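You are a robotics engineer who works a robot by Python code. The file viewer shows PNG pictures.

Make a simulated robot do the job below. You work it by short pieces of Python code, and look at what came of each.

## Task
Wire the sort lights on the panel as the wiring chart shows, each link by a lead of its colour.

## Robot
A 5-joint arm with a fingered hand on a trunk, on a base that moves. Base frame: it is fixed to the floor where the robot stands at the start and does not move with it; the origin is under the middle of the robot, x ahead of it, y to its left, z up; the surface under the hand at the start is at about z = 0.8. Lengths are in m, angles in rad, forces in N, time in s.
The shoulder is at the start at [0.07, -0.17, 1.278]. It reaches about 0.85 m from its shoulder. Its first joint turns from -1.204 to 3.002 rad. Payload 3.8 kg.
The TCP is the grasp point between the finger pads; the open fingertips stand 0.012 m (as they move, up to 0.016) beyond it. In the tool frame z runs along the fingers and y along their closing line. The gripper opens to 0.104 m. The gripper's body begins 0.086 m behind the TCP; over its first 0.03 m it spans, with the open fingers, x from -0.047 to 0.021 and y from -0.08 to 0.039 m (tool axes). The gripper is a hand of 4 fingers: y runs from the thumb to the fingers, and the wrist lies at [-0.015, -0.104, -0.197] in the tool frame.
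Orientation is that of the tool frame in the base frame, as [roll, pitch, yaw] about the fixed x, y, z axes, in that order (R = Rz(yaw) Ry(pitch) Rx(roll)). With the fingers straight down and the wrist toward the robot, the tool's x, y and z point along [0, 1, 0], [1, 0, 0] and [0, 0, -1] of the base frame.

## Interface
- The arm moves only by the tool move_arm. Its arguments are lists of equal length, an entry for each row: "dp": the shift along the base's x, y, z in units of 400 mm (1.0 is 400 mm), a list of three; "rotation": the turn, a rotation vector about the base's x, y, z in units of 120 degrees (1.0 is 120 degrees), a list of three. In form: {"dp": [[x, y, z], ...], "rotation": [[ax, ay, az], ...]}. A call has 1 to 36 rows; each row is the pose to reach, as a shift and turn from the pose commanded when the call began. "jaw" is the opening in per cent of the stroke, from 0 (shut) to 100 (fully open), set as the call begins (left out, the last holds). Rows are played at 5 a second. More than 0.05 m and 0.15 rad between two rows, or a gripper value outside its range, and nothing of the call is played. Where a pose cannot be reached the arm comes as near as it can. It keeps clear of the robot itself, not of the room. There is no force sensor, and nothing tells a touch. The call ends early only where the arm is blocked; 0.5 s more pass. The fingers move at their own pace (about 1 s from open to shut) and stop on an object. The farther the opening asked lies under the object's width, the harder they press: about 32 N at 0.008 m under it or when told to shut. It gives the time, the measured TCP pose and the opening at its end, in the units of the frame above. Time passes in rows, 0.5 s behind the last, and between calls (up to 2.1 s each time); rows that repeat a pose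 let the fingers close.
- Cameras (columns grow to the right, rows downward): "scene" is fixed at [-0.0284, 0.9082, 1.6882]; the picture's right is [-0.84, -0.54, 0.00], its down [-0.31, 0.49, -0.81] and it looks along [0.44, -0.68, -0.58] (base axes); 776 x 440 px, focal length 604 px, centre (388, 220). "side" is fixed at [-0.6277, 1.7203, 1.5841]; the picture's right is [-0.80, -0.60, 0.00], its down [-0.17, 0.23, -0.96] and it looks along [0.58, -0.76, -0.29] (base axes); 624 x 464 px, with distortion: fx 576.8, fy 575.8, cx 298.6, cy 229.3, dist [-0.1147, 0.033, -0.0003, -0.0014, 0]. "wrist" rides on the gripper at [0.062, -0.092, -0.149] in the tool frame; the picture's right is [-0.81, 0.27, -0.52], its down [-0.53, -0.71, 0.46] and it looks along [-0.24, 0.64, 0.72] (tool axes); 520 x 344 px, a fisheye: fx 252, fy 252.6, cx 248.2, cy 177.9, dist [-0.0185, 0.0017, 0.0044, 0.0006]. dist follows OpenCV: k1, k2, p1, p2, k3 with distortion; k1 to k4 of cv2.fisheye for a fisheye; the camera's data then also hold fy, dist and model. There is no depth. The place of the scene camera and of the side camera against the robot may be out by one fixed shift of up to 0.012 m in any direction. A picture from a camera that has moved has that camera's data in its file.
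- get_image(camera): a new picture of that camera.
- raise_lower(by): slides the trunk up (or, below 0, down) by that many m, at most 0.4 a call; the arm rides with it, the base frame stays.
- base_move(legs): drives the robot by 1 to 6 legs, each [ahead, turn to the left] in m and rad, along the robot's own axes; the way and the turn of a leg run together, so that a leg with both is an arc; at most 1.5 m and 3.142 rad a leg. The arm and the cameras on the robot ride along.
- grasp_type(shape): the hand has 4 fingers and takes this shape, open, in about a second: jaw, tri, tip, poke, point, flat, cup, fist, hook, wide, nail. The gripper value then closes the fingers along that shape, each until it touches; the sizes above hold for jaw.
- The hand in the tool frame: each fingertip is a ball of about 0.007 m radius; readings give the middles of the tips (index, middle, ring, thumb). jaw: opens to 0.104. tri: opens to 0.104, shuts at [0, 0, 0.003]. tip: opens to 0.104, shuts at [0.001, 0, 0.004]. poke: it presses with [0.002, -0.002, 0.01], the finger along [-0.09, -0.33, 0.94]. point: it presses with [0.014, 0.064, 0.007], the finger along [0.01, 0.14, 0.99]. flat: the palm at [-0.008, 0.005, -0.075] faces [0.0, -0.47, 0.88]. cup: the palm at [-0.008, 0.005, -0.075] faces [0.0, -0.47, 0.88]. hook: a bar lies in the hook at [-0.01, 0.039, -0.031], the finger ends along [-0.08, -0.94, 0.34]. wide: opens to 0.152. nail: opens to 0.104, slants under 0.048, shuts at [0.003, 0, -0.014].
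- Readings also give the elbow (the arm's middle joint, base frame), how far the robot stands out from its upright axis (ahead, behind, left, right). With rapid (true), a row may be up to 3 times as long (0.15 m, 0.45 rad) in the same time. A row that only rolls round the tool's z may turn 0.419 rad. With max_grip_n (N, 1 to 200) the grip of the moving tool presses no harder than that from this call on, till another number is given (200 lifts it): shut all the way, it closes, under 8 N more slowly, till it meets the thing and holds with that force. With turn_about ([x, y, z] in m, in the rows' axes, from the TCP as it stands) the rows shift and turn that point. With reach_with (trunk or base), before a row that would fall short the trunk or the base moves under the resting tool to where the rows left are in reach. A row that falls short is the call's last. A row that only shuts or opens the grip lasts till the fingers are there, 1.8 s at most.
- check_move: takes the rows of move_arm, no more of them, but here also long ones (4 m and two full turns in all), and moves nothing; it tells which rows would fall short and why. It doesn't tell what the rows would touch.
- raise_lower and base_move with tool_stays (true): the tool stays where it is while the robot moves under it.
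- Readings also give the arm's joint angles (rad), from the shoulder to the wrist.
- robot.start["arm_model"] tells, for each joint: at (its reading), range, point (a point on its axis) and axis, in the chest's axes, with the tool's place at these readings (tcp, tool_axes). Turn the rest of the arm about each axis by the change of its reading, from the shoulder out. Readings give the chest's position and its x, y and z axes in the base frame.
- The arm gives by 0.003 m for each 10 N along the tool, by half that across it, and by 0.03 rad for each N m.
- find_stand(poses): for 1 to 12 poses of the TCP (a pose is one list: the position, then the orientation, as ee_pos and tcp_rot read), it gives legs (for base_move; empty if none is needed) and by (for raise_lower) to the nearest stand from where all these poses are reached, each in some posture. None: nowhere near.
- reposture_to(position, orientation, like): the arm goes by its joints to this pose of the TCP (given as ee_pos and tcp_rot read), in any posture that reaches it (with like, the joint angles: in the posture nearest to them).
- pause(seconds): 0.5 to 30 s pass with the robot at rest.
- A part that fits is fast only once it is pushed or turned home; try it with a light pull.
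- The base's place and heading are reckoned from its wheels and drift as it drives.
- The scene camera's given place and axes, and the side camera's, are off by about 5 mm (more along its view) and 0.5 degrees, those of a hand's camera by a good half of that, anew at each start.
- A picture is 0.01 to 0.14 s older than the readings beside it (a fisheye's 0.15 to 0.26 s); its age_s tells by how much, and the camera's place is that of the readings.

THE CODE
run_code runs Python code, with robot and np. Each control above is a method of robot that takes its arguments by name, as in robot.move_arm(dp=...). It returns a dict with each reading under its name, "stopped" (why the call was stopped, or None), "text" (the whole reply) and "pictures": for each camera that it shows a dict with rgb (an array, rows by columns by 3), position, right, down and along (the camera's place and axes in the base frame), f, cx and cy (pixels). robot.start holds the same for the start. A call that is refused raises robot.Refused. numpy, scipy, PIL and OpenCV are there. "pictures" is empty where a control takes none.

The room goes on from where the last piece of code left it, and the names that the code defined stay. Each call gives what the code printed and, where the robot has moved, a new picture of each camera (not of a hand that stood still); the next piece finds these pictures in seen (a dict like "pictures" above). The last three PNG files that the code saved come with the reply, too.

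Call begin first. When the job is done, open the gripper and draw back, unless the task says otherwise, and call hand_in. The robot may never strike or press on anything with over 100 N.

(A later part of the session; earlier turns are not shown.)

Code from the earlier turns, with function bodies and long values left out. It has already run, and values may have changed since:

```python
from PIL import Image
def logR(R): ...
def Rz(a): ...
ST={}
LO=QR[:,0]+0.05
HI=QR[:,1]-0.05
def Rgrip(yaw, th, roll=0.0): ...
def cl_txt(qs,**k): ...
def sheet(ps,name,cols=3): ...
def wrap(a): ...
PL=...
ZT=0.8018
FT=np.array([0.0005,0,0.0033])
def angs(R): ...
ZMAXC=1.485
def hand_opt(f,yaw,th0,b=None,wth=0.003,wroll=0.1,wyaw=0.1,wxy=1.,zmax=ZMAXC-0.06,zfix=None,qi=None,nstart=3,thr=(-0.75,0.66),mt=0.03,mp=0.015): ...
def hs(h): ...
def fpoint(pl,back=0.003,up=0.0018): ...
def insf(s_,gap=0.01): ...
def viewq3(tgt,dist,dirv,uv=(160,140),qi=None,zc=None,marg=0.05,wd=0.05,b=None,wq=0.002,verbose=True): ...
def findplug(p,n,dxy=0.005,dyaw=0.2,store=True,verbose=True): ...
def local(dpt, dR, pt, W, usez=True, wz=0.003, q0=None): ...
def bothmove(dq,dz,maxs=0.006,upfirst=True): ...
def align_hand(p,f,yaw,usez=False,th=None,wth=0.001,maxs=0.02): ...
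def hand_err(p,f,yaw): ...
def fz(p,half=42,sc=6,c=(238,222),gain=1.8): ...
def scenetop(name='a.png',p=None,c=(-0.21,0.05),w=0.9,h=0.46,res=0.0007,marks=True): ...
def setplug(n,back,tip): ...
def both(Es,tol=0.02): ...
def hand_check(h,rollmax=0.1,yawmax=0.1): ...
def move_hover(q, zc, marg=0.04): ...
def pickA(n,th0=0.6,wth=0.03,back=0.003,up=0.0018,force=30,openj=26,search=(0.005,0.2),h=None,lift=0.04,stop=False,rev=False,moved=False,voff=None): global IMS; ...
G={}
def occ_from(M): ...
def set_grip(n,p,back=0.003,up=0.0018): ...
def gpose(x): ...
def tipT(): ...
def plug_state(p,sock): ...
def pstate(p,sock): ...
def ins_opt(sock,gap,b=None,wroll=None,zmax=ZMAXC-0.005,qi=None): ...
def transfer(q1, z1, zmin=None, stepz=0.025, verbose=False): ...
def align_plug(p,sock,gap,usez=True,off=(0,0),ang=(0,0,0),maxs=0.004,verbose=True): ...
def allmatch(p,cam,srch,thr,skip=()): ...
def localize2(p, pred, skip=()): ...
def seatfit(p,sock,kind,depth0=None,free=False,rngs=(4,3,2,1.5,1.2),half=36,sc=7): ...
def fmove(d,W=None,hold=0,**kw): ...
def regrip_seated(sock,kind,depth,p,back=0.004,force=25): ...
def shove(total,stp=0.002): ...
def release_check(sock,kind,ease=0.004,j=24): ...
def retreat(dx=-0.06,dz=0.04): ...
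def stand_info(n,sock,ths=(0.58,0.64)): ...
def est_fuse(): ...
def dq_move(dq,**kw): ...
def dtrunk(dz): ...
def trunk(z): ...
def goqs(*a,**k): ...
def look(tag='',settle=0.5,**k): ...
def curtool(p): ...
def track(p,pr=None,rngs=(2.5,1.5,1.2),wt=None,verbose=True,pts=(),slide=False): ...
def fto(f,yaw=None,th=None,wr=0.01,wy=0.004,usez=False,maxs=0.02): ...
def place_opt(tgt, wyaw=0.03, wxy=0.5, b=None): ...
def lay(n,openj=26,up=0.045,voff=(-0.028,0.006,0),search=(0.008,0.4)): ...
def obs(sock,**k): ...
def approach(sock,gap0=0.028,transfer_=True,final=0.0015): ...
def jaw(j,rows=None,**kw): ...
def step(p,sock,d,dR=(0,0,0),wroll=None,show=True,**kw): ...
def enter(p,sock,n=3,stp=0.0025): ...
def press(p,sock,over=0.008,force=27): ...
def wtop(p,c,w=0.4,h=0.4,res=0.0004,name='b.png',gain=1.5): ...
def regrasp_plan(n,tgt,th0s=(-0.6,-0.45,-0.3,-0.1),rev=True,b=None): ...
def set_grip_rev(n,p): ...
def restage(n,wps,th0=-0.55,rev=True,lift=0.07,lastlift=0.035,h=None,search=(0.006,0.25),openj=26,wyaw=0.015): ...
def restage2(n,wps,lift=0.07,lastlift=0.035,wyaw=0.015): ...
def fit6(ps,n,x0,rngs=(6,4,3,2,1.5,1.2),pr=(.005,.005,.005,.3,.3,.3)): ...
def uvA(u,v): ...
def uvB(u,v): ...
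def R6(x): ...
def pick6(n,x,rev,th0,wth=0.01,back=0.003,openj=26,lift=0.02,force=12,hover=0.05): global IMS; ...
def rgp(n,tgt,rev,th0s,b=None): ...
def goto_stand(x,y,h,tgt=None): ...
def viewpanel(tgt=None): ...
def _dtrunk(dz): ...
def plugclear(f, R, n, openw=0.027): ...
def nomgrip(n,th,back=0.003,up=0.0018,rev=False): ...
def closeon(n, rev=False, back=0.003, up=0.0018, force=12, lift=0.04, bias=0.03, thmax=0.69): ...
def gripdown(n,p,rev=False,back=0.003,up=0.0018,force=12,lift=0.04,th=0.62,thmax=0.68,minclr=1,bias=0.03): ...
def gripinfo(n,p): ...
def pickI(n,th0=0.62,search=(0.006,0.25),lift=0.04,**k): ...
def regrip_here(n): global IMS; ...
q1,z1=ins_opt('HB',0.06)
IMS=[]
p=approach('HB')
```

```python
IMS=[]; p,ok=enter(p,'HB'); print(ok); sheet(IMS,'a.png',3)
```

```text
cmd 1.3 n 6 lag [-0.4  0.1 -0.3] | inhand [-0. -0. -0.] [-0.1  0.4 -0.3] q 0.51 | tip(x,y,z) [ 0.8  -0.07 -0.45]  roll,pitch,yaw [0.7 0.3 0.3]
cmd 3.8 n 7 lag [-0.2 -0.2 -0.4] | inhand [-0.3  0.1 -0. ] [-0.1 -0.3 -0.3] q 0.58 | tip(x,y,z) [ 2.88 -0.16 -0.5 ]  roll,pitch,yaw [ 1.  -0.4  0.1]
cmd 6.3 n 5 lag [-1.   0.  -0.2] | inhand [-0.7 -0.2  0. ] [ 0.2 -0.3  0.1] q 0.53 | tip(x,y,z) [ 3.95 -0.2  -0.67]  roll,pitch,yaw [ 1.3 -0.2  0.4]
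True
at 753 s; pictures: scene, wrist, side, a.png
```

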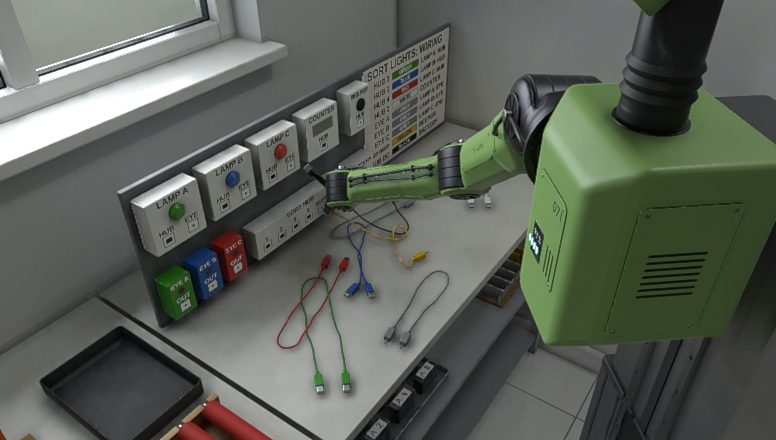

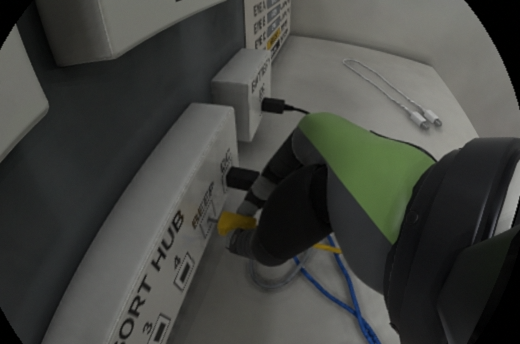

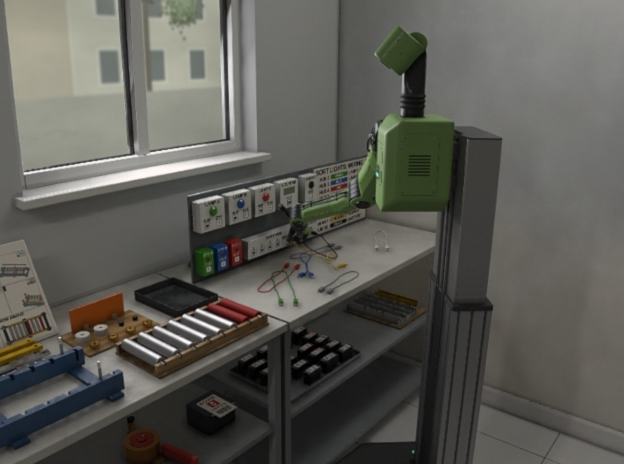

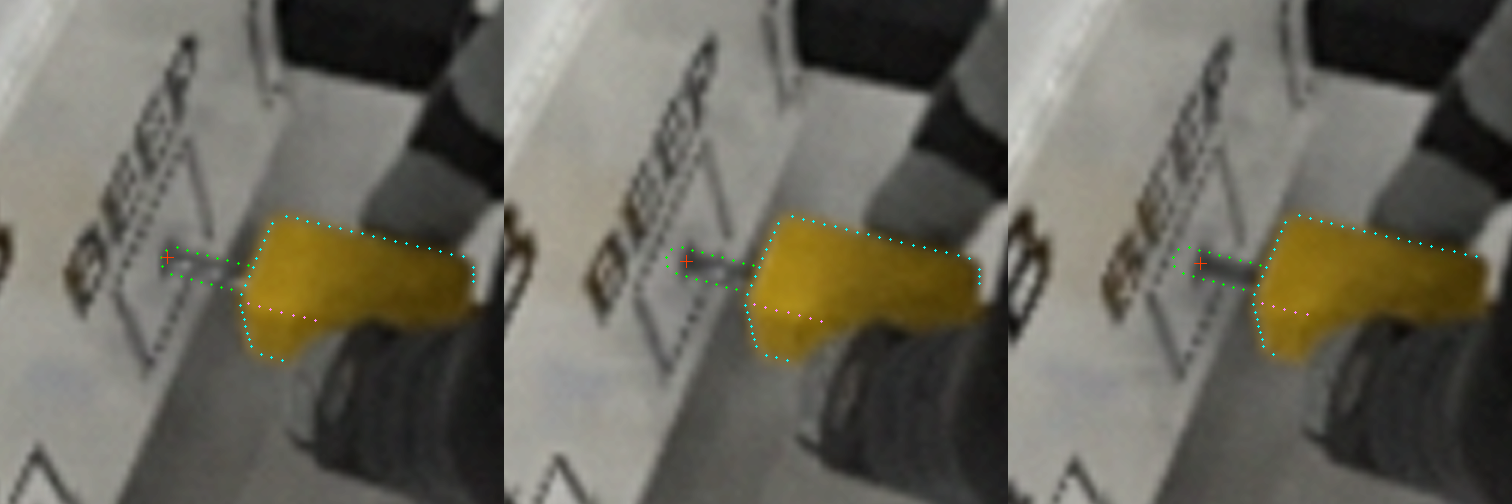

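```python
IMS=[]; p=press(p,'HB'); sheet(IMS,'a.png',3)
```

```text
cmd 8.8 n 4 lag [ 0.4  0.4 -0.1] | inhand [-1.  -0.5  0. ] [-0.   0.4 -0.6] q 0.50 | tip(x,y,z) [ 6.53 -0.45 -1.24]  roll,pitch,yaw [ 1.3  0.6 -0.1]
cmd 11.3 n 4 lag [-0.9 -0.5 -0.1] | inhand [-1.3 -0.4  0. ] [-0.1  0.6 -0. ] q 0.57 | tip(x,y,z) [ 7.76 -0.51 -1.4 ]  roll,pitch,yaw [1.4 0.7 0.4]
cmd 13.8 n 2 lag [-1.4  0.2 -0.2] | inhand [-1.6 -0.5  0. ] [-0.2  1.6 -1. ] q 0.50 | tip(x,y,z) [ 8.64 -0.91 -2.13]  roll,pitch,yaw [ 1.5  1.8 -0.6]
cmd 16.4 n 1 lag [ 0.  0. -0.] | inhand [-1.5 -0.5  0. ] [-0.   0.7 -0.8] q 0.55 | tip(x,y,z) [11.26 -0.78 -1.66]  roll,pitch,yaw [ 1.8  1.  -0.5]
cmd 18.9 n 4 lag [-0.2  0.3  0. ] | inhand [-1.7 -0.5  0. ] [-0.1 -0.4 -0.1] q 0.56 | tip(x,y,z) [13.38 -0.16 -1.08]  roll,pitch,yaw [ 2.1 -0.1  0.2]
cmd 21.4 n 0 lag [ 0.  0. -0.] | inhand [-2.3 -0.4  0. ] [-0.1  0.5 -0. ] q 0.60 | tip(x,y,z) [15.33 -0.03 -1.53]  roll,pitch,yaw [2.2 0.7 0.3]
loc n=9 med=0.04 max=0.12 dcam [ 0.4 -0.6  0.8] seg [-0.7685 -0.0354  0.044 ]
seat HB depth 13.3 of 14.0 (gap 0.7) yz [ 0.  -0.1] rpy [ 1.1  0.  -0.3] q 0.52
at 765 s; pictures: scene, wrist, side, a.png
```

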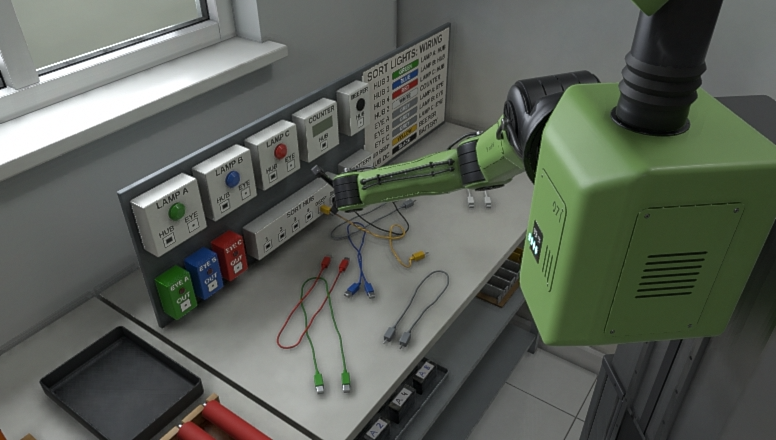

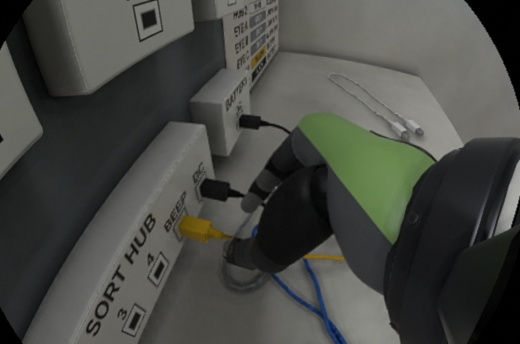

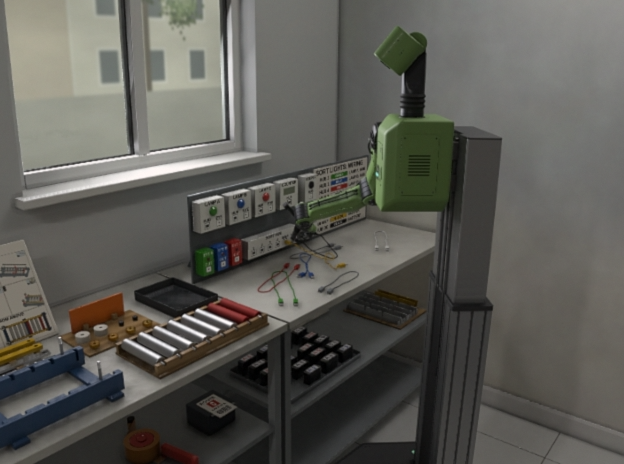

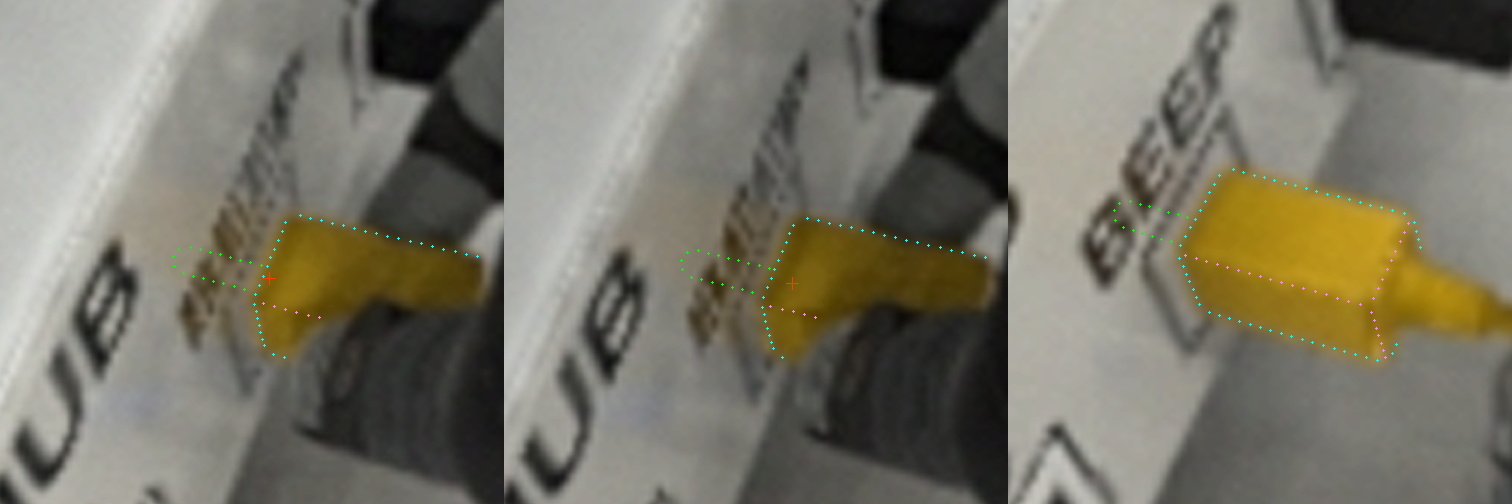

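```python
retreat(-0.05,0.05)
q=viewq3([-0.18,-0.08,ZT],0.3,[0.35,0.0,-1],uv=(170,130),qi=[-0.6,1.0,1.7,-0.8,2.6],zc=1.42); move_hover(q,1.42); p=look()
scenetop(); wtop(p,(-0.18,-0.05),0.5,0.36,0.0005)
```

```text
view q [-1.1   1.09  1.65 -0.65  2.95] tcp [-0.31  -0.05   0.868] cam [-0.331  0.001  1.045] pix [176. 139.] [(0.05, 'tip'), (0.291, 'tip'), (0.573, 'upper')]
loc n=6 med=0.03 max=0.09 dcam [ 0.3  0.6 -0. ] seg [-0.7685 -0.0352  0.0437]
at 771 s; pictures: scene, wrist, side, a.png, b.png
```

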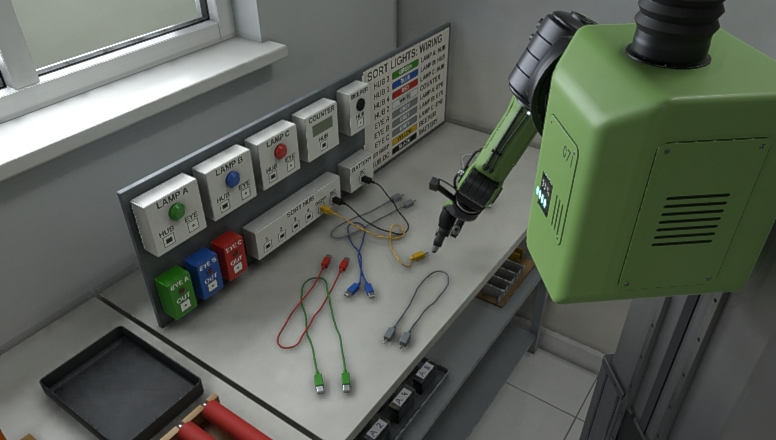

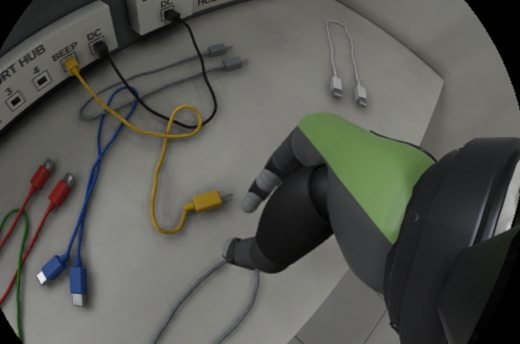

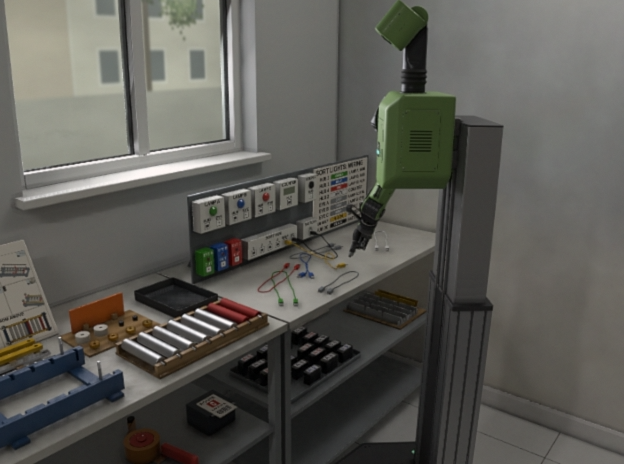

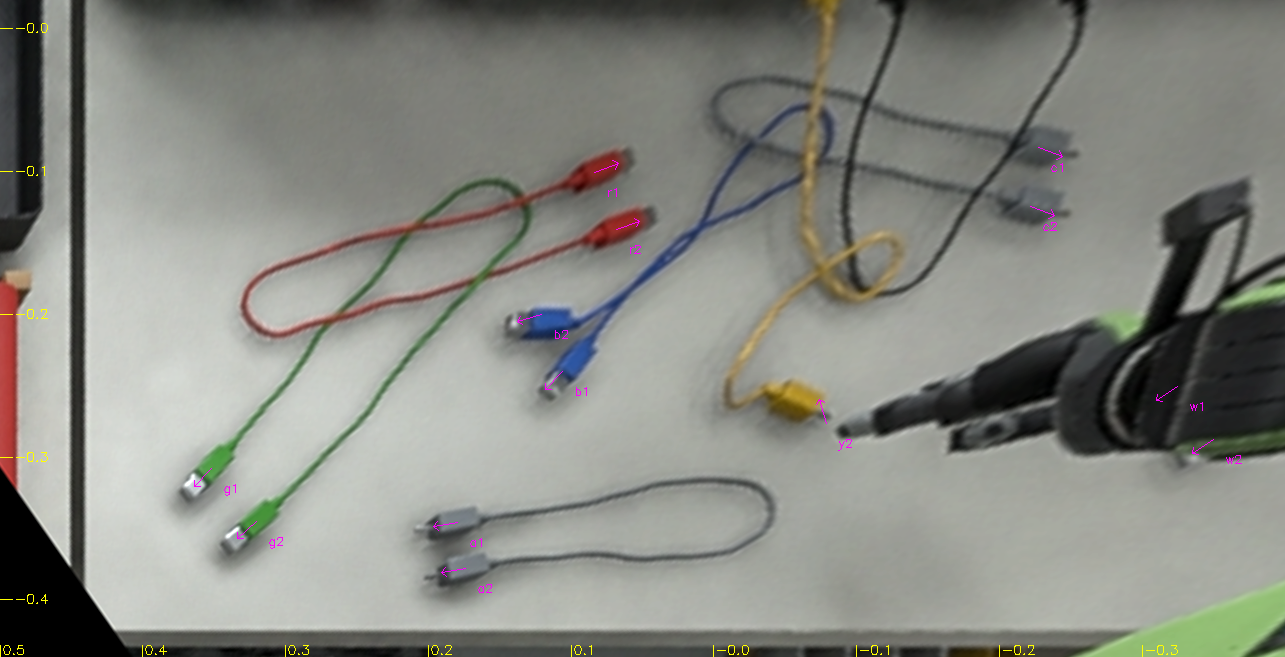

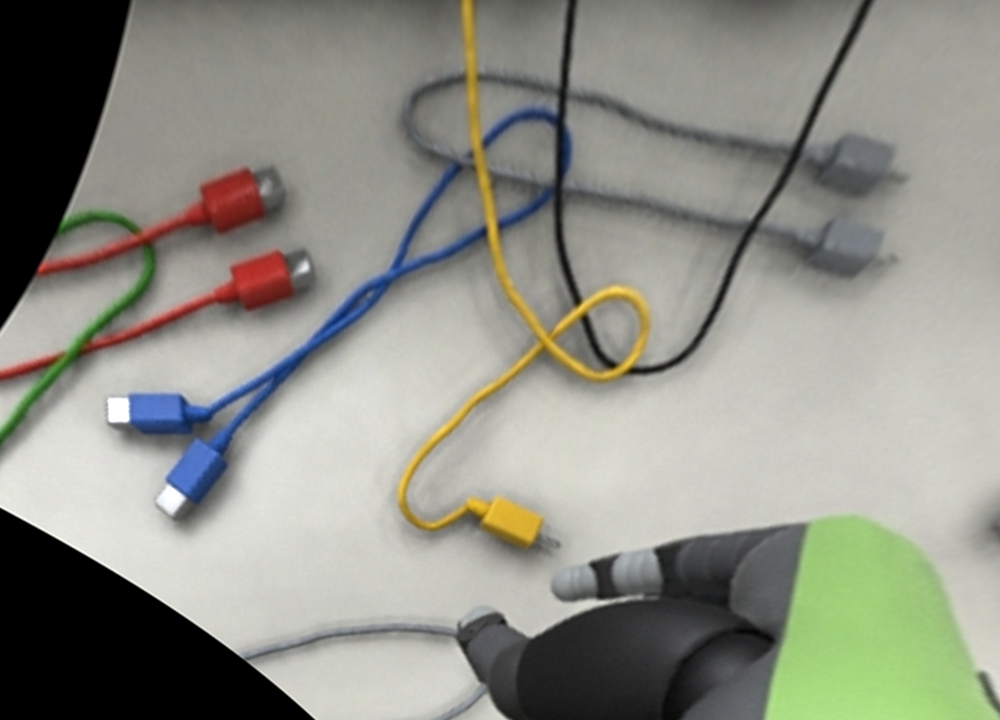

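```python
setplug('y2',(488,511),(558,543)); setplug('b2',(186,413),(108,411)); setplug('b1',(213,446),(166,513))
for n in ['y2','b2','b1','r1','r2']: im=findplug(p,n,0.006,0.2)
for t in [(-0.08,0.04,-0.3),(-0.085,0.045,0.0),(-0.07,0.06,-0.3),(-0.075,0.10,-0.2)]:
    h=hand_opt(fpoint(t),t[2]+0.03,0.62,wth=0.03,zmax=ZMAXC-0.04); print(t,hs(h),plugclear(fpoint(t),h['R'],'r1'))
o=rgp('r1',(-0.08,0.04,-0.2),True,(-0.5,-0.25,0))
for h,g in o: print(plugclear(h['f'],h['R'],'r1'),cl_txt([h['q']],zc=h['zc'],skip=('tip','ring','thumb')),cl_txt([g['q']],zc=g['zc'],skip=('tip','ring','thumb')))
```

```text
y2 [-0.261 -0.055 -2.   ]
b2 [-0.206  0.121  1.545]
b1 [-0.235  0.102  2.53 ]
y2 [-0.2617 -0.0556 -2.0204] moved [-1.1 -0.4 -1.2] score 10.7 q 0.57
b2 [-0.2073  0.1193  1.5717] moved [-1.1 -1.2  1.5] score 10.6 q 0.56
b1 [-0.2363  0.1014  2.4955] moved [-1.4 -0.4 -2. ] score 10.7 q 0.66
r1 [-0.1009  0.0833 -1.1877] moved [-0.1 -0.1  0.2] score 10.2 q 0.63
r2 [-0.1408  0.0684 -1.2368] moved [-0.1  0.1 -0.3] score 10.1 q 0.64
(-0.08, 0.04, -0.3) q [ 0.    0.84  1.44 -1.68  2.65] zc 1.236 err [-0. -0.  0.] dyaw 0.00 th 0.62 roll 0.00 [(3, 'r2:ring'), (11, 'table')]
(-0.085, 0.045, 0.0) q [-0.19  0.87  1.49 -1.39  2.6 ] zc 1.271 err [-0. -0.  0.] dyaw 0.00 th 0.62 roll 0.00 [(4, 'r2:ring3'), (11, 'table')]
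(-0.07, 0.06, -0.3) q [ 0.07  0.85  1.5  -1.79  2.6 ] zc 1.198 err [-0. -0.  0.] dyaw 0.00 th 0.62 roll 0.00 [(0, 'r2:ring'), (11, 'table')]
(-0.075, 0.1, -0.2) q [ 0.09  0.86  1.67 -1.9   2.52] zc 1.156 err [-0. -0.  0.] dyaw 0.00 th 0.62 roll 0.00 [(5, 'r2:ring'), (11, 'table')]
rev pick  q [-0.13  0.72  1.2  -0.64  0.41] zc 1.381 err [ 0. -0.  0.] dyaw 0.00 th -0.50 roll 0.00
       place q [-0.76  1.4   1.22  0.38  0.6 ] zc 1.243 err [-0.5 -0.1  0. ] dyaw -0.03 th -0.54 roll -0.01
rev pick  q [ 0.04  0.61  0.81 -0.36  0.31] zc 1.445 err [-0.  0. -0.] dyaw -0.00 th -0.44 roll -0.00
       place q [-0.76  1.4   1.23  0.36  0.63] zc 1.244 err [-1.1 -0.3  0. ] dyaw -0.06 th -0.52 roll -0.01
rev pick  q [ 0.04  0.61  0.81 -0.36  0.31] zc 1.445 err [-0.  0. -0.] dyaw -0.00 th -0.44 roll -0.00
       place q [-0.76  1.4   1.23  0.36  0.63] zc 1.244 err [-1.2 -0.3  0. ] dyaw -0.06 th -0.52 roll -0.01
[(4, 'r2:tip2'), (32, 'table')] [(0.051, 'palm2'), (0.063, 'palm2'), (0.713, 'upper')] [(0.05, 'palm2'), (0.075, 'palm2'), (0.619, 'upper')]
[(4, 'r2:tip2'), (32, 'table')] [(0.053, 'palm2'), (0.061, 'palm2'), (0.763, 'upper')] [(0.051, 'palm2'), (0.074, 'palm2'), (0.619, 'upper')]
[(4, 'r2:tip2'), (32, 'table')] [(0.053, 'palm2'), (0.061, 'palm2'), (0.763, 'upper')] [(0.051, 'palm2'), (0.074, 'palm2'), (0.619, 'upper')]
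at 771 s; pictures: none, as the robot has not moved
```

```python
p=restage('r1',[(-0.08,0.048,-0.12)],th0=-0.5,rev=True,openj=23)
```

```text
pick r1 q [-0.13  0.72  1.2  -0.64  0.41] zc 1.381 err [ 0. -0.  0.] dyaw 0.00 th -0.50 roll 0.00
loc n=11 med=0.12 max=0.22 dcam [ 1.2  0.6 -0.5] seg [-0.7684 -0.0351  0.0437]
r1 [-0.1011  0.0836 -1.1885] moved [-0.2  0.3 -0. ] score 10.2 q 0.53
replan q [-0.13  0.72  1.2  -0.64  0.42] zc 1.381 err [ 0. -0.  0.] dyaw 0.00 th -0.50 roll 0.00
clear [(4, 'r2:tip2'), (32, 'table')]
  align d [-1.2 -1.4  0. ] dR [ 1. -1.  0.] dz 0.0 left [ 0. -1.  0.]
err(along,left,up) [-0.4 -0.9 20.4] dyaw -0.000 th -0.50 roll 0.001
r1 [-0.1007  0.0829 -1.2185] moved [ 0.4 -0.6 -1.7] score 0.0 q 0.55
err(along,left,up) [-0.4 -0.3 -0.2] dyaw -0.000 th -0.50 roll 0.002
grip 0.0114 [0.0008, 0.0112, 0.0042] [-0.0004, -0.0128, 0.0028]
grip 0.0114
place q [-0.75  1.4   1.22  0.41  0.56] zc 1.240 err [-1.5 -0.4  0. ] dyaw -0.06 th -0.55 roll -0.01 want th -0.50
loc n=18 med=0.06 max=0.24 dcam [-0.3 -0.  -0.2] seg [-0.768  -0.0346  0.0441]
r1 [-0.084   0.0484 -0.8996] moved [ -2.8   0.3 -41.3] score 9.6 q 0.57
at 809 s; pictures: scene, wrist, side, b.png, a.png
```

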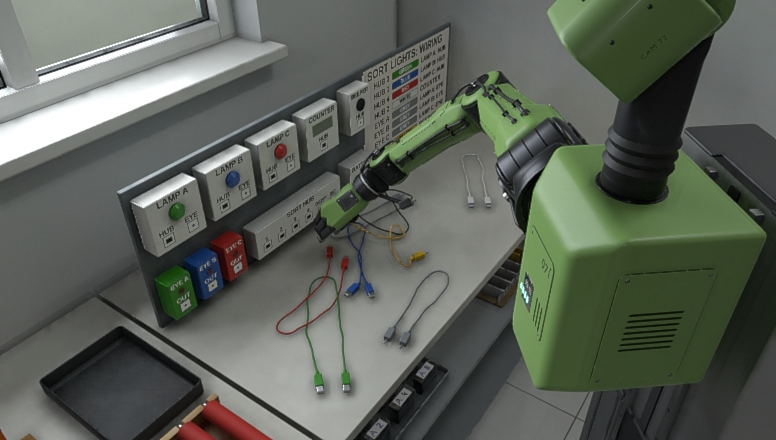

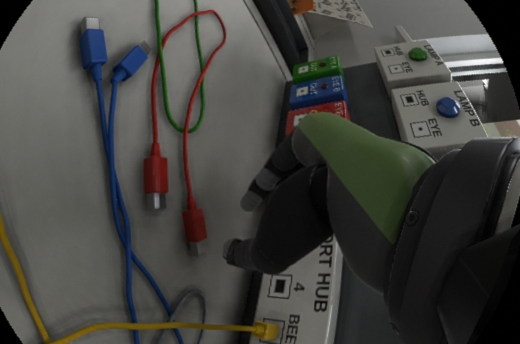

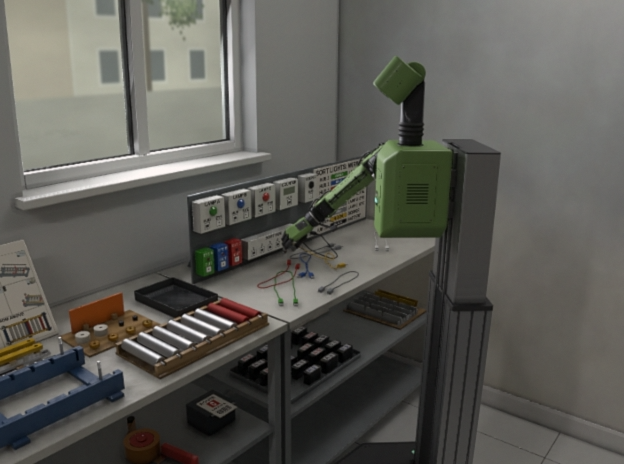

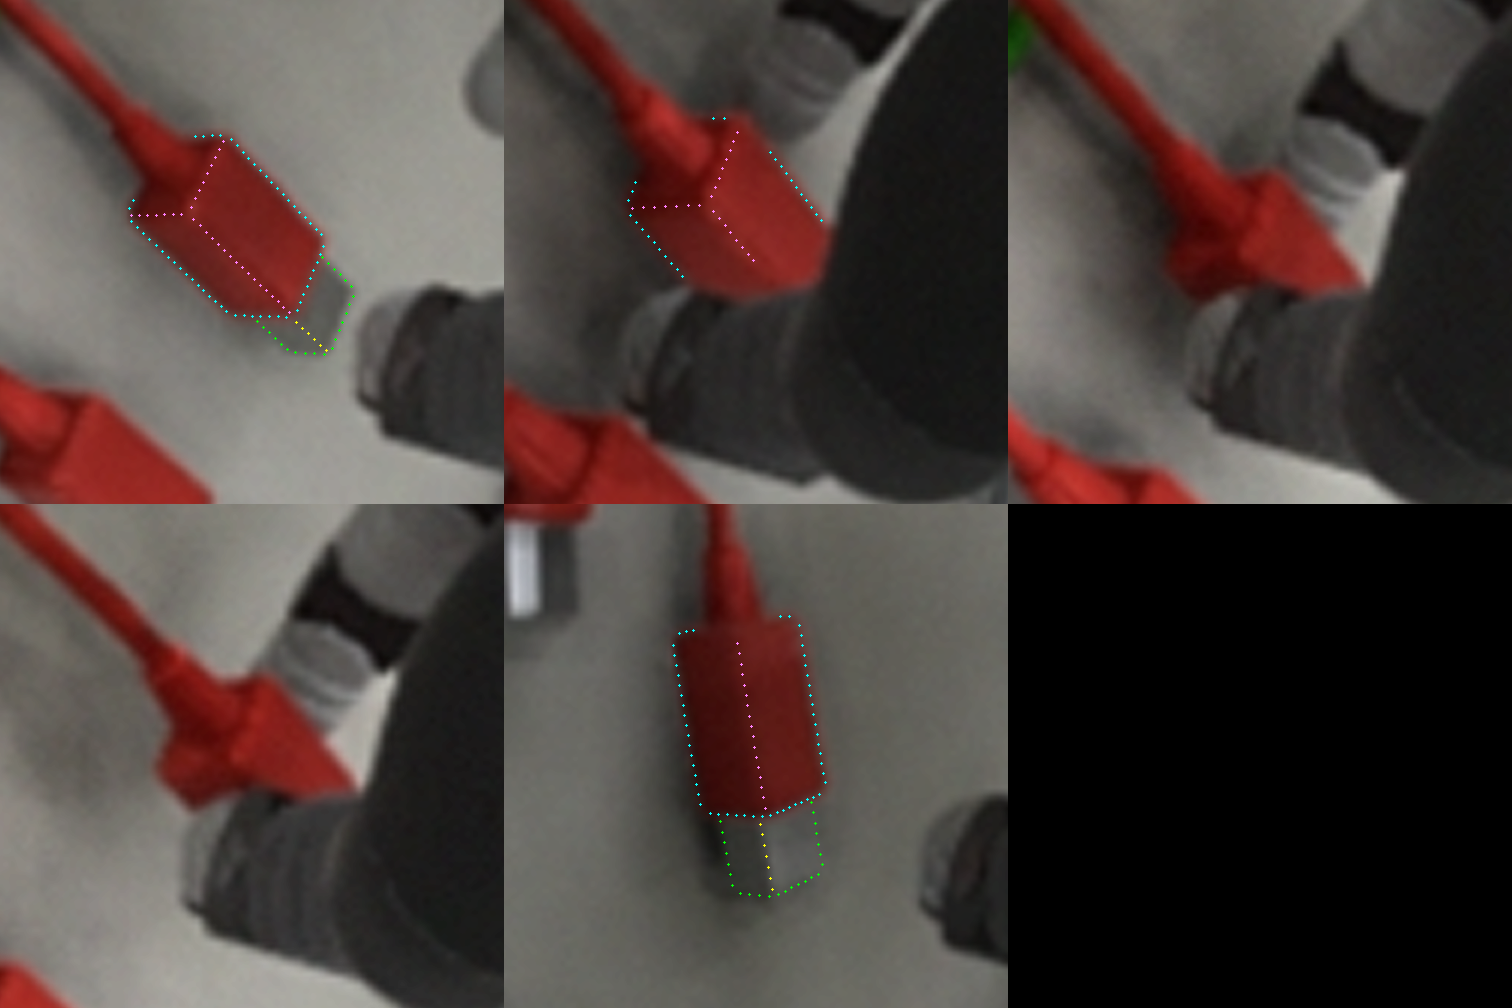

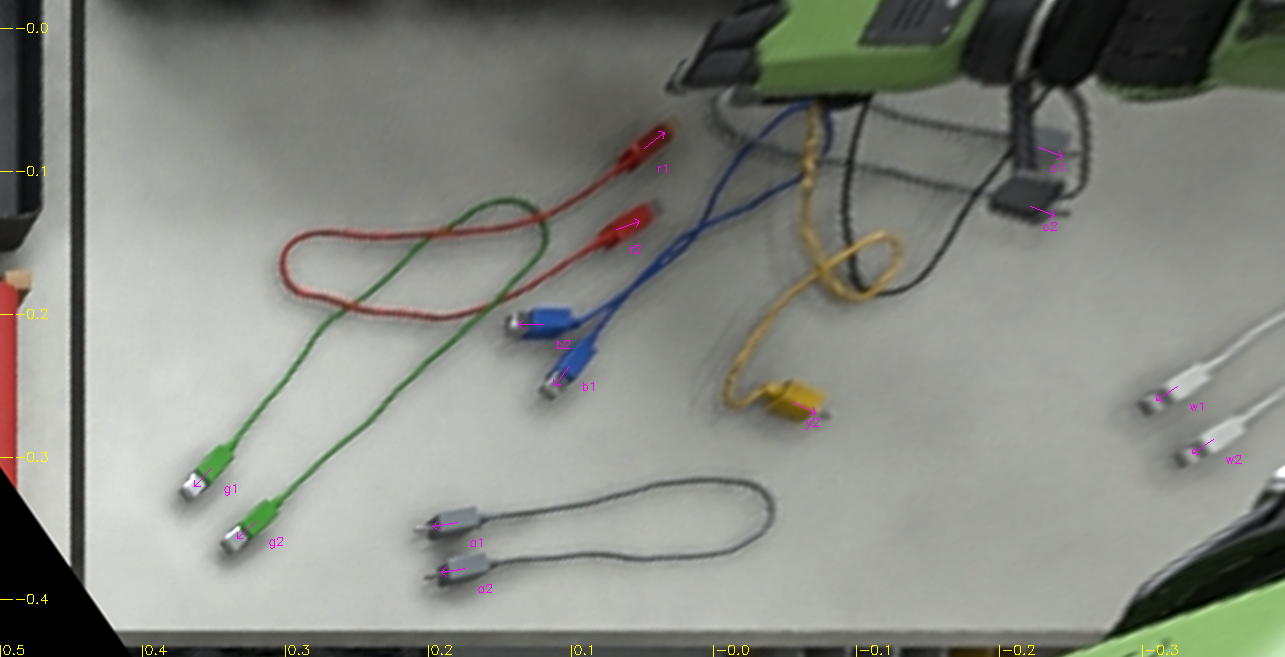

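```python
print(LO,HI)
findplug(p,'r2',0.008,0.3)
stand_info('r1','H4')
for yw in (-0.9,-0.75,-0.6):
    h=hand_opt(fpoint(PL['r1']),yw,0.62,wth=0.01,zmax=ZMAXC-0.04); print(yw,hs(h),plugclear(h['f'],h['R'],'r1'),cl_txt([h['q']],zc=h['zc'],skip=('tip','ring','thumb')))
```

```text
[-1.1019 -0.13    0.0849 -1.9571 -2.952 ] [2.9171 1.4    2.4633 1.9571 2.952 ]
r2 [-0.1389  0.0619 -1.0301] moved [ 1.9 -6.5 11.8] score 9.9 q 0.53
      r1                                | H4                               
  0.1 ................................. | ......................655........
  0.2 ................................. | .....................54323.......
  0.3 ................................. | ...................6420002.......
  0.4 ................................. | ..................52000024.......
  0.5 ......................555........ | ................630000024........
  0.6 ...................5310000....... | ...............510000014.........
  0.7 .................530000235....... | ..............300000023..........
  0.8 .................000124.......... | ............5100000024...........
  0.9 .................6.56............ | ...........40000000145...........
  1.0 ................................. | .........620000001246............
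  1.1 ................................. | ........51000000225..............
  1.2 ................................. | .......300000123.................
  1.3 ................................. | .....52000002....................
  1.4 ................................. | ....400000.......................
  1.5 ................................. | ...40012.........................
  1.6 ................................. | ..4012...........................
stand y 0.36 h 0.70 margin 1.0 cells 5
-0.9 q [ 0.42  0.73  1.01 -1.96  2.86] zc 1.228 err [-2.6 -0.7  0. ] dyaw 0.02 th 0.53 roll 0.06 [(1, 'r2:ring'), (14, 'table')] [(0.037, 'palm2'), (0.013, 'cam'), (0.782, 'palm2')]
-0.75 q [ 0.36  0.75  1.11 -1.96  2.74] zc 1.222 err [-1.  -0.4  0. ] dyaw 0.01 th 0.50 roll 0.03 [(3, 'r2:ring'), (16, 'table')] [(0.039, 'palm2'), (0.014, 'cam'), (0.776, 'palm2')]
-0.6 q [ 0.28  0.78  1.25 -1.96  2.66] zc 1.209 err [-0.  -0.1  0. ] dyaw 0.00 th 0.52 roll 0.00 [(2, 'r2:ring'), (15, 'table')] [(0.038, 'palm2'), (0.025, 'cam'), (0.765, 'upper')]
at 809 s; pictures: none, as the robot has not moved
```

```python
stand_info('r2','H4')
for b in [(-0.77,0.40,0.68),(-0.77,0.44,0.62),(-0.77,0.37,0.72)]:
    print(b)
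    h=hand_opt(fpoint(PL['r2']),PL['r2'][2]+0.03,0.62,wth=0.02,zmax=ZMAXC-0.04,b=b); print('  ',hs(h),plugclear(h['f'],h['R'],'r2'),cl_txt([h['q']],b=b,zc=h['zc'],skip=('tip','ring','thumb')))
    for s in ['H4','H3']:
        h=hand_opt(insf(s,0.0),0,0.61,wth=0.1,zmax=ZMAXC,b=b,mp=0.003); print('  ',s,hs(h))
    for t in [(-0.2,0.36,1.6),(-0.27,0.30,2.0)]:
        h=hand_opt(fpoint(t),t[2],0.6,wth=0.02,zmax=ZMAXC-0.04,b=b); print('  ',t,hs(h))
```

```text
r2                                | H4                               
  0.1 ................................. | ......................655........
  0.2 ................................. | .....................54323.......
  0.3 ................................. | ...................6420002.......
  0.4 .......................6556...... | ..................52000024.......
  0.5 ....................64210003..... | ................630000024........
  0.6 ....................20000233..... | ...............510000014.........
  0.7 ....................52345........ | ..............300000023..........
  0.8 ..............6.................. | ............5100000024...........
  0.9 ............54................... | ...........40000000145...........
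  1.0 ...........211................... | .........620000001246............
  1.1 ...........124................... | ........51000000225..............
  1.2 ..........245.................... | .......300000123.................
  1.3 ................................. | .....52000002....................
  1.4 ................................. | ....400000.......................
  1.5 ................................. | ...40012.........................
  1.6 ................................. | ..4012...........................
stand y 0.44 h 0.60 margin 1.0 cells 3
(-0.77, 0.4, 0.68)
   q [ 0.36  0.72  0.67 -1.67  2.95] zc 1.317 err [ 0.1 -0.  -0. ] dyaw 0.00 th 0.55 roll -0.00 [(14, 'table')] [(0.037, 'palm2'), (0.05, 'cam'), (0.806, 'palm2')]
   H4 q [ 0.16  0.87  0.69 -0.82  2.33] zc 1.355 err [ 0.  0. -0.] dyaw -0.00 th 0.61 roll -0.00
   H3 q [ 0.1   0.86  0.94 -1.02  2.38] zc 1.337 err [ 0.  0. -0.] dyaw -0.00 th 0.61 roll -0.00
   (-0.2, 0.36, 1.6) q [-0.72  1.32  1.93 -0.37  2.18] zc 1.217 err [-0. -0.  0.] dyaw -0.00 th 0.60 roll -0.00
   (-0.27, 0.3, 2.0) q [-0.86  1.24  1.67  0.2   1.81] zc 1.276 err [-0. -0.  0.] dyaw -0.00 th 0.60 roll -0.00
(-0.77, 0.44, 0.62)
   q [ 0.3   0.78  0.9  -1.8   2.93] zc 1.264 err [-0. -0.  0.] dyaw 0.00 th 0.62 roll 0.00 [(11, 'b2:ring'), (11, 'table')] [(0.033, 'palm2'), (0.056, 'cam'), (0.81, 'palm2')]
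   H4 q [ 0.26  0.87  0.59 -0.74  2.21] zc 1.341 err [-0.  0. -0.] dyaw -0.00 th 0.61 roll -0.00
   H3 q [ 0.17  0.86  0.87 -0.95  2.28] zc 1.327 err [ 0.  0. -0.] dyaw -0.00 th 0.61 roll -0.00
   (-0.2, 0.36, 1.6) q [-0.73  1.35  1.88 -0.26  2.16] zc 1.219 err [-0. -0.  0.] dyaw -0.00 th 0.60 roll -0.00
   (-0.27, 0.3, 2.0) q [-0.87  1.3   1.62  0.3   1.82] zc 1.269 err [-0. -0.  0.] dyaw -0.00 th 0.60 roll -0.00
(-0.77, 0.37, 0.72)
   q [ 0.43  0.69  0.51 -1.6   2.95] zc 1.342 err [ 0.2 -0.  -0. ] dyaw 0.00 th 0.51 roll -0.01 [(16, 'table')] [(0.039, 'palm2'), (0.045, 'cam'), (0.804, 'palm2')]
   H4 q [ 0.1   0.86  0.77 -0.88  2.4 ] zc 1.361 err [ 0.  0. -0.] dyaw -0.00 th 0.61 roll -0.00
   H3 q [ 0.06  0.86  0.99 -1.08  2.43] zc 1.340 err [ 0.  0. -0.] dyaw -0.00 th 0.61 roll -0.00
   (-0.2, 0.36, 1.6) q [-0.71  1.33  1.98 -0.45  2.21] zc 1.209 err [-0. -0.  0.] dyaw 0.00 th 0.60 roll -0.00
   (-0.27, 0.3, 2.0) q [-0.85  1.22  1.72  0.13  1.82] zc 1.277 err [-0. -0.  0.] dyaw -0.00 th 0.60 roll -0.00
at 809 s; pictures: none, as the robot has not moved
```

```python
dtrunk(0.08)
p=goto_stand(-0.77,0.45,0.60)
p=pickA('r2',th0=0.62,force=12,stop=True,search=(0.008,0.3),openj=24)
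```

```text
base [-0.7708  0.4504  0.5931] t 825.8
view q [-0.95  1.38  1.72 -0.38  2.84] tcp [-0.215  0.22   0.919] cam [-0.267  0.219  1.097] pix [170. 110.] [(0.099, 'tip'), (0.187, 'palm2'), (0.733, 'upper')]
loc n=27 med=0.06 max=0.15 dcam [-2.9 -3.5  0.7] seg [-0.7719 -0.0358  0.0399]
base [-0.7721  0.4487  0.5896]
pick r2 q [ 0.33  0.81  0.98 -1.91  2.89] zc 1.224 err [-0. -0.  0.] dyaw 0.00 th 0.62 roll 0.00
loc n=8 med=0.06 max=0.19 dcam [ 0.  -1.2  1. ] seg [-0.7718 -0.0362  0.04  ]
r2 [-0.139   0.0622 -1.0436] moved [-0.   0.3 -0.8] score 9.0 q 0.56
at 841 s; pictures: scene, wrist, side, a.png
```

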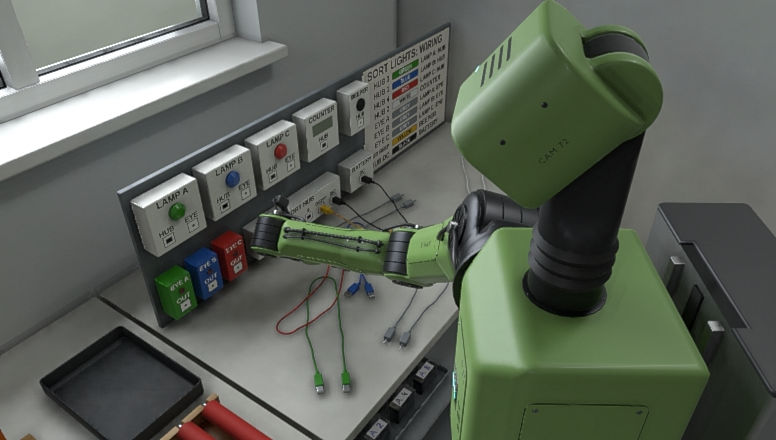

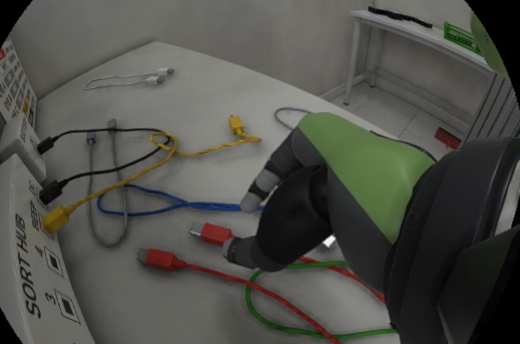

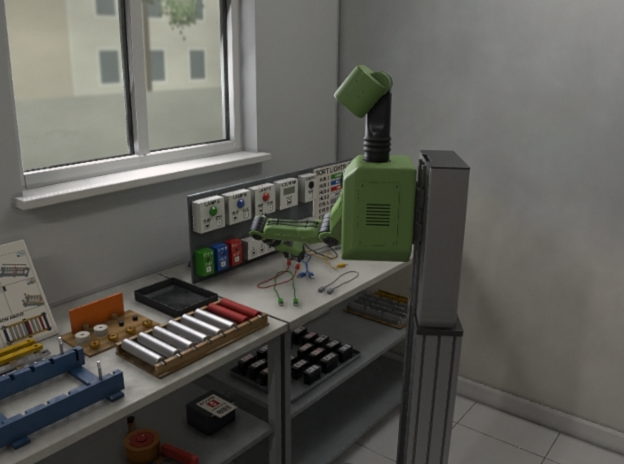

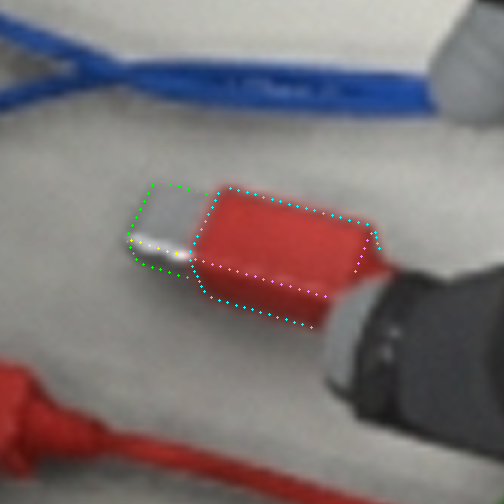

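```python
pback=p
p=gripdown('r2',p,th=0.62); gripinfo('r2',p)
Image.fromarray(np.clip(pback['rgb'][0:160,330:520]*1.5,0,255).astype(np.uint8)).resize((190*6,160*6),Image.BICUBIC).save('c.png')
```

```text
replan q [ 0.32  0.81  0.99 -1.9   2.89] zc 1.228 err [-0. -0.  0.] dyaw 0.00 th 0.62 roll 0.00
clear [(11, 'b2:ring'), (11, 'table')]
  align d [0.4 0.1 0. ] dR [-1.  2.  2.] dz 0.0 left [1. 5. 0.]
err(along,left,up) [-0.2 -0.5 19.3] dyaw -0.003 th 0.61 roll -0.001
r2 [-0.139   0.0622 -1.0136] moved [-0.1  0.1  1.7] score 0.0 q 0.48
err(along,left,up) [-0.4  0.8  0.7] dyaw -0.032 th 0.61 roll 0.002
  square: dz 5.1 left [-0.001 -0.    -0.   ]
r2 [-0.1394  0.062  -1.0039] moved [-0.4 -0.2  0.6] score 0.0 q 0.47
err(along,left,up) [0.2 0.1 0.9] dyaw -0.007 th 0.61 roll -0.002
grip 0.0102 [0.002, 0.0108, 0.0031] [0.0027, -0.0141, 0.003]
r2 [-0.1385  0.0625 -0.9805] moved [0.9 0.4 1.3] score 5.8 q 0.51
grip 0.0102
grip: pinch in plug frame [-2.9 -1.4  2.2] yaw in hand 0.007 q 0.59
  inhand d(mm) [-0.2 -0.1 -0. ] rot(deg r,p,y) [-0.1  0.5  0.3] q 0.63
skew -0.012 pinch [-2.7 -1.3  2.2] th 0.62
at 855 s; pictures: scene, wrist, side, c.png
```

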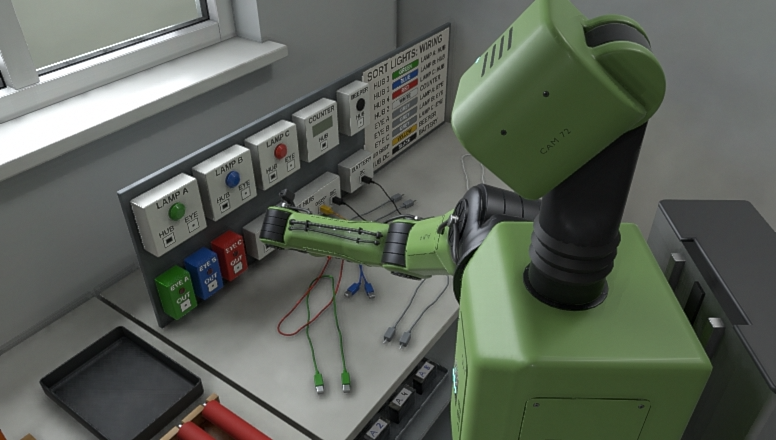

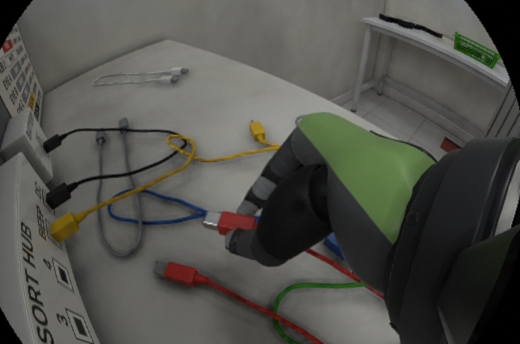

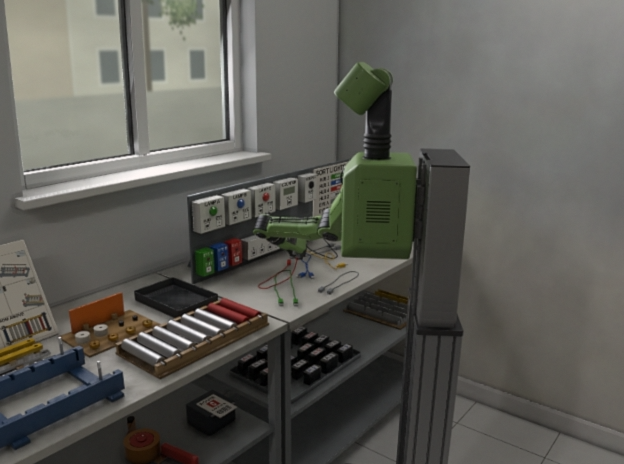

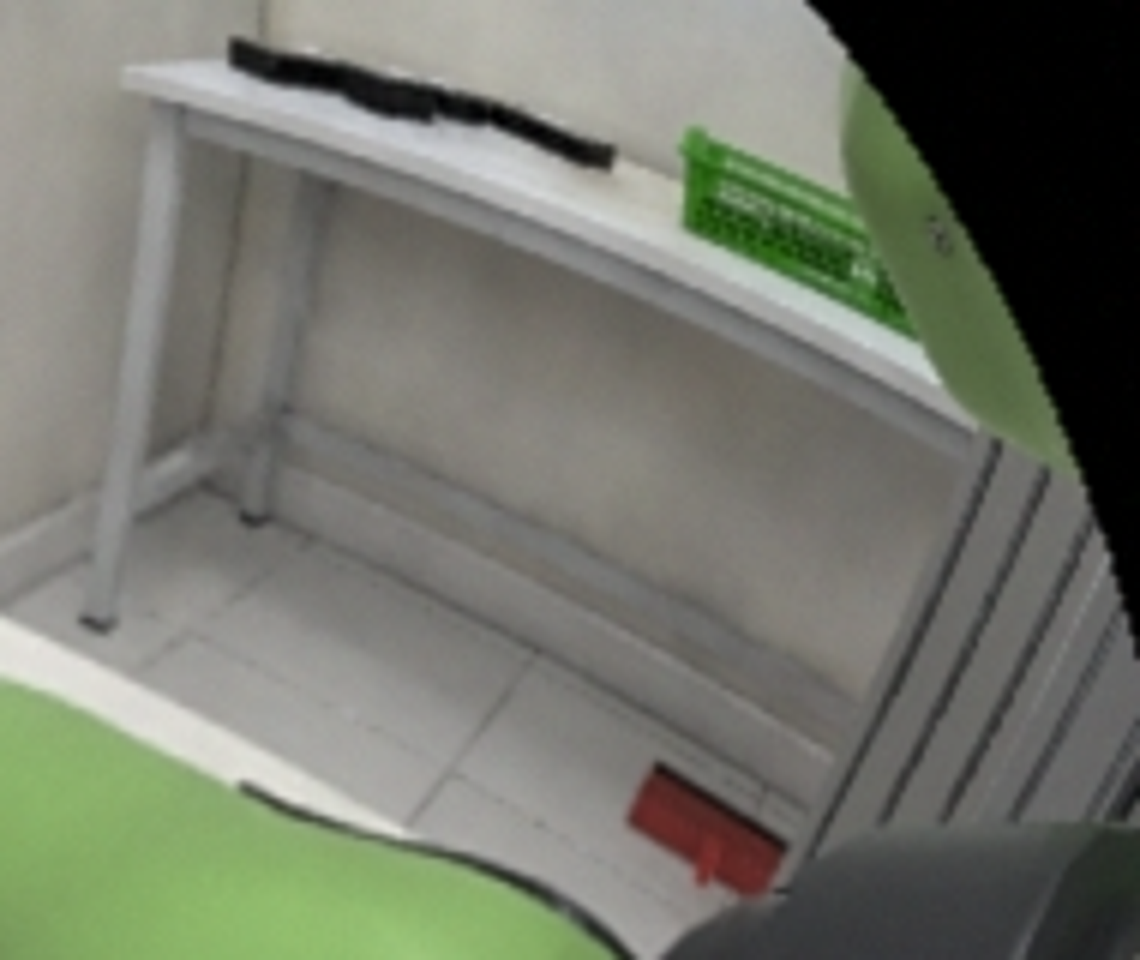

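```python
IMS=[]; dtrunk(0.02); p=approach('H4'); sheet(IMS[-3:],'a.png',3)
```

```text
ins H4 q [ 0.08  0.87  0.79 -0.8   2.34] zc 1.358 err [-0. -0.  0.] [0. 0. 0.] [(0.061, 'ring'), (0.065, 'thumb'), (0.708, 'palm2')]
  inhand d(mm) [-0.   0.4 -0.1] rot(deg r,p,y) [-0.1 -5.2 -1. ] q 0.52
tip(x,y,z) [-25.54  -0.49   4.76]  roll,pitch,yaw [-0.  -5.9 -1.5] n 10
  move [13.5  0.5 -4.8] dz 2.9 left deg [-0. -0. -0.]
  inhand d(mm) [-0.   0.4 -0.1] rot(deg r,p,y) [-0.1 -6.8 -1.2] q 0.48
tip(x,y,z) [-12.7    0.16   0.45]  roll,pitch,yaw [-0.5 -1.5  0. ] n 9
  move [ 2.7 -0.2 -0.5] dz -3.0 left deg [0. 0. 0.]
  inhand d(mm) [ 0.1  0.3 -0.1] rot(deg r,p,y) [-0.  -7.3 -1.1] q 0.48
tip(x,y,z) [-9.31 -0.72  1.07]  roll,pitch,yaw [-0.6 -0.5  0.1] n 8
  move [ 5.3  0.7 -1.1] dz 0.0 left deg [ 0.7 -0.1  0.4]
  inhand d(mm) [ 0.2  0.3 -0.1] rot(deg r,p,y) [-0.  -8.1 -1. ] q 0.48
tip(x,y,z) [-4.56  0.88 -0.62]  roll,pitch,yaw [ 0.8 -1.   0.3] n 6
  move [ 3.1 -0.9  0.6] dz 0.0 left deg [ 1.2 -0.7  1. ]
  inhand d(mm) [ 0.1  0.4 -0.1] rot(deg r,p,y) [-0.  -9.3 -1.2] q 0.51
tip(x,y,z) [-1.7  -0.39  1.76]  roll,pitch,yaw [ 1.2 -1.8  1. ] n 6
  move [ 0.2  0.4 -1.8] dz 0.0 left deg [ 1.2 -1.3  1.3]
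  inhand d(mm) [ 0.1  0.4 -0.1] rot(deg r,p,y) [-0.  -9.1 -1.2] q 0.49
tip(x,y,z) [-2.57  0.36  1.03]  roll,pitch,yaw [ 1.  -1.1  1. ] n 6
at 873 s; pictures: scene, wrist, side, a.png
```

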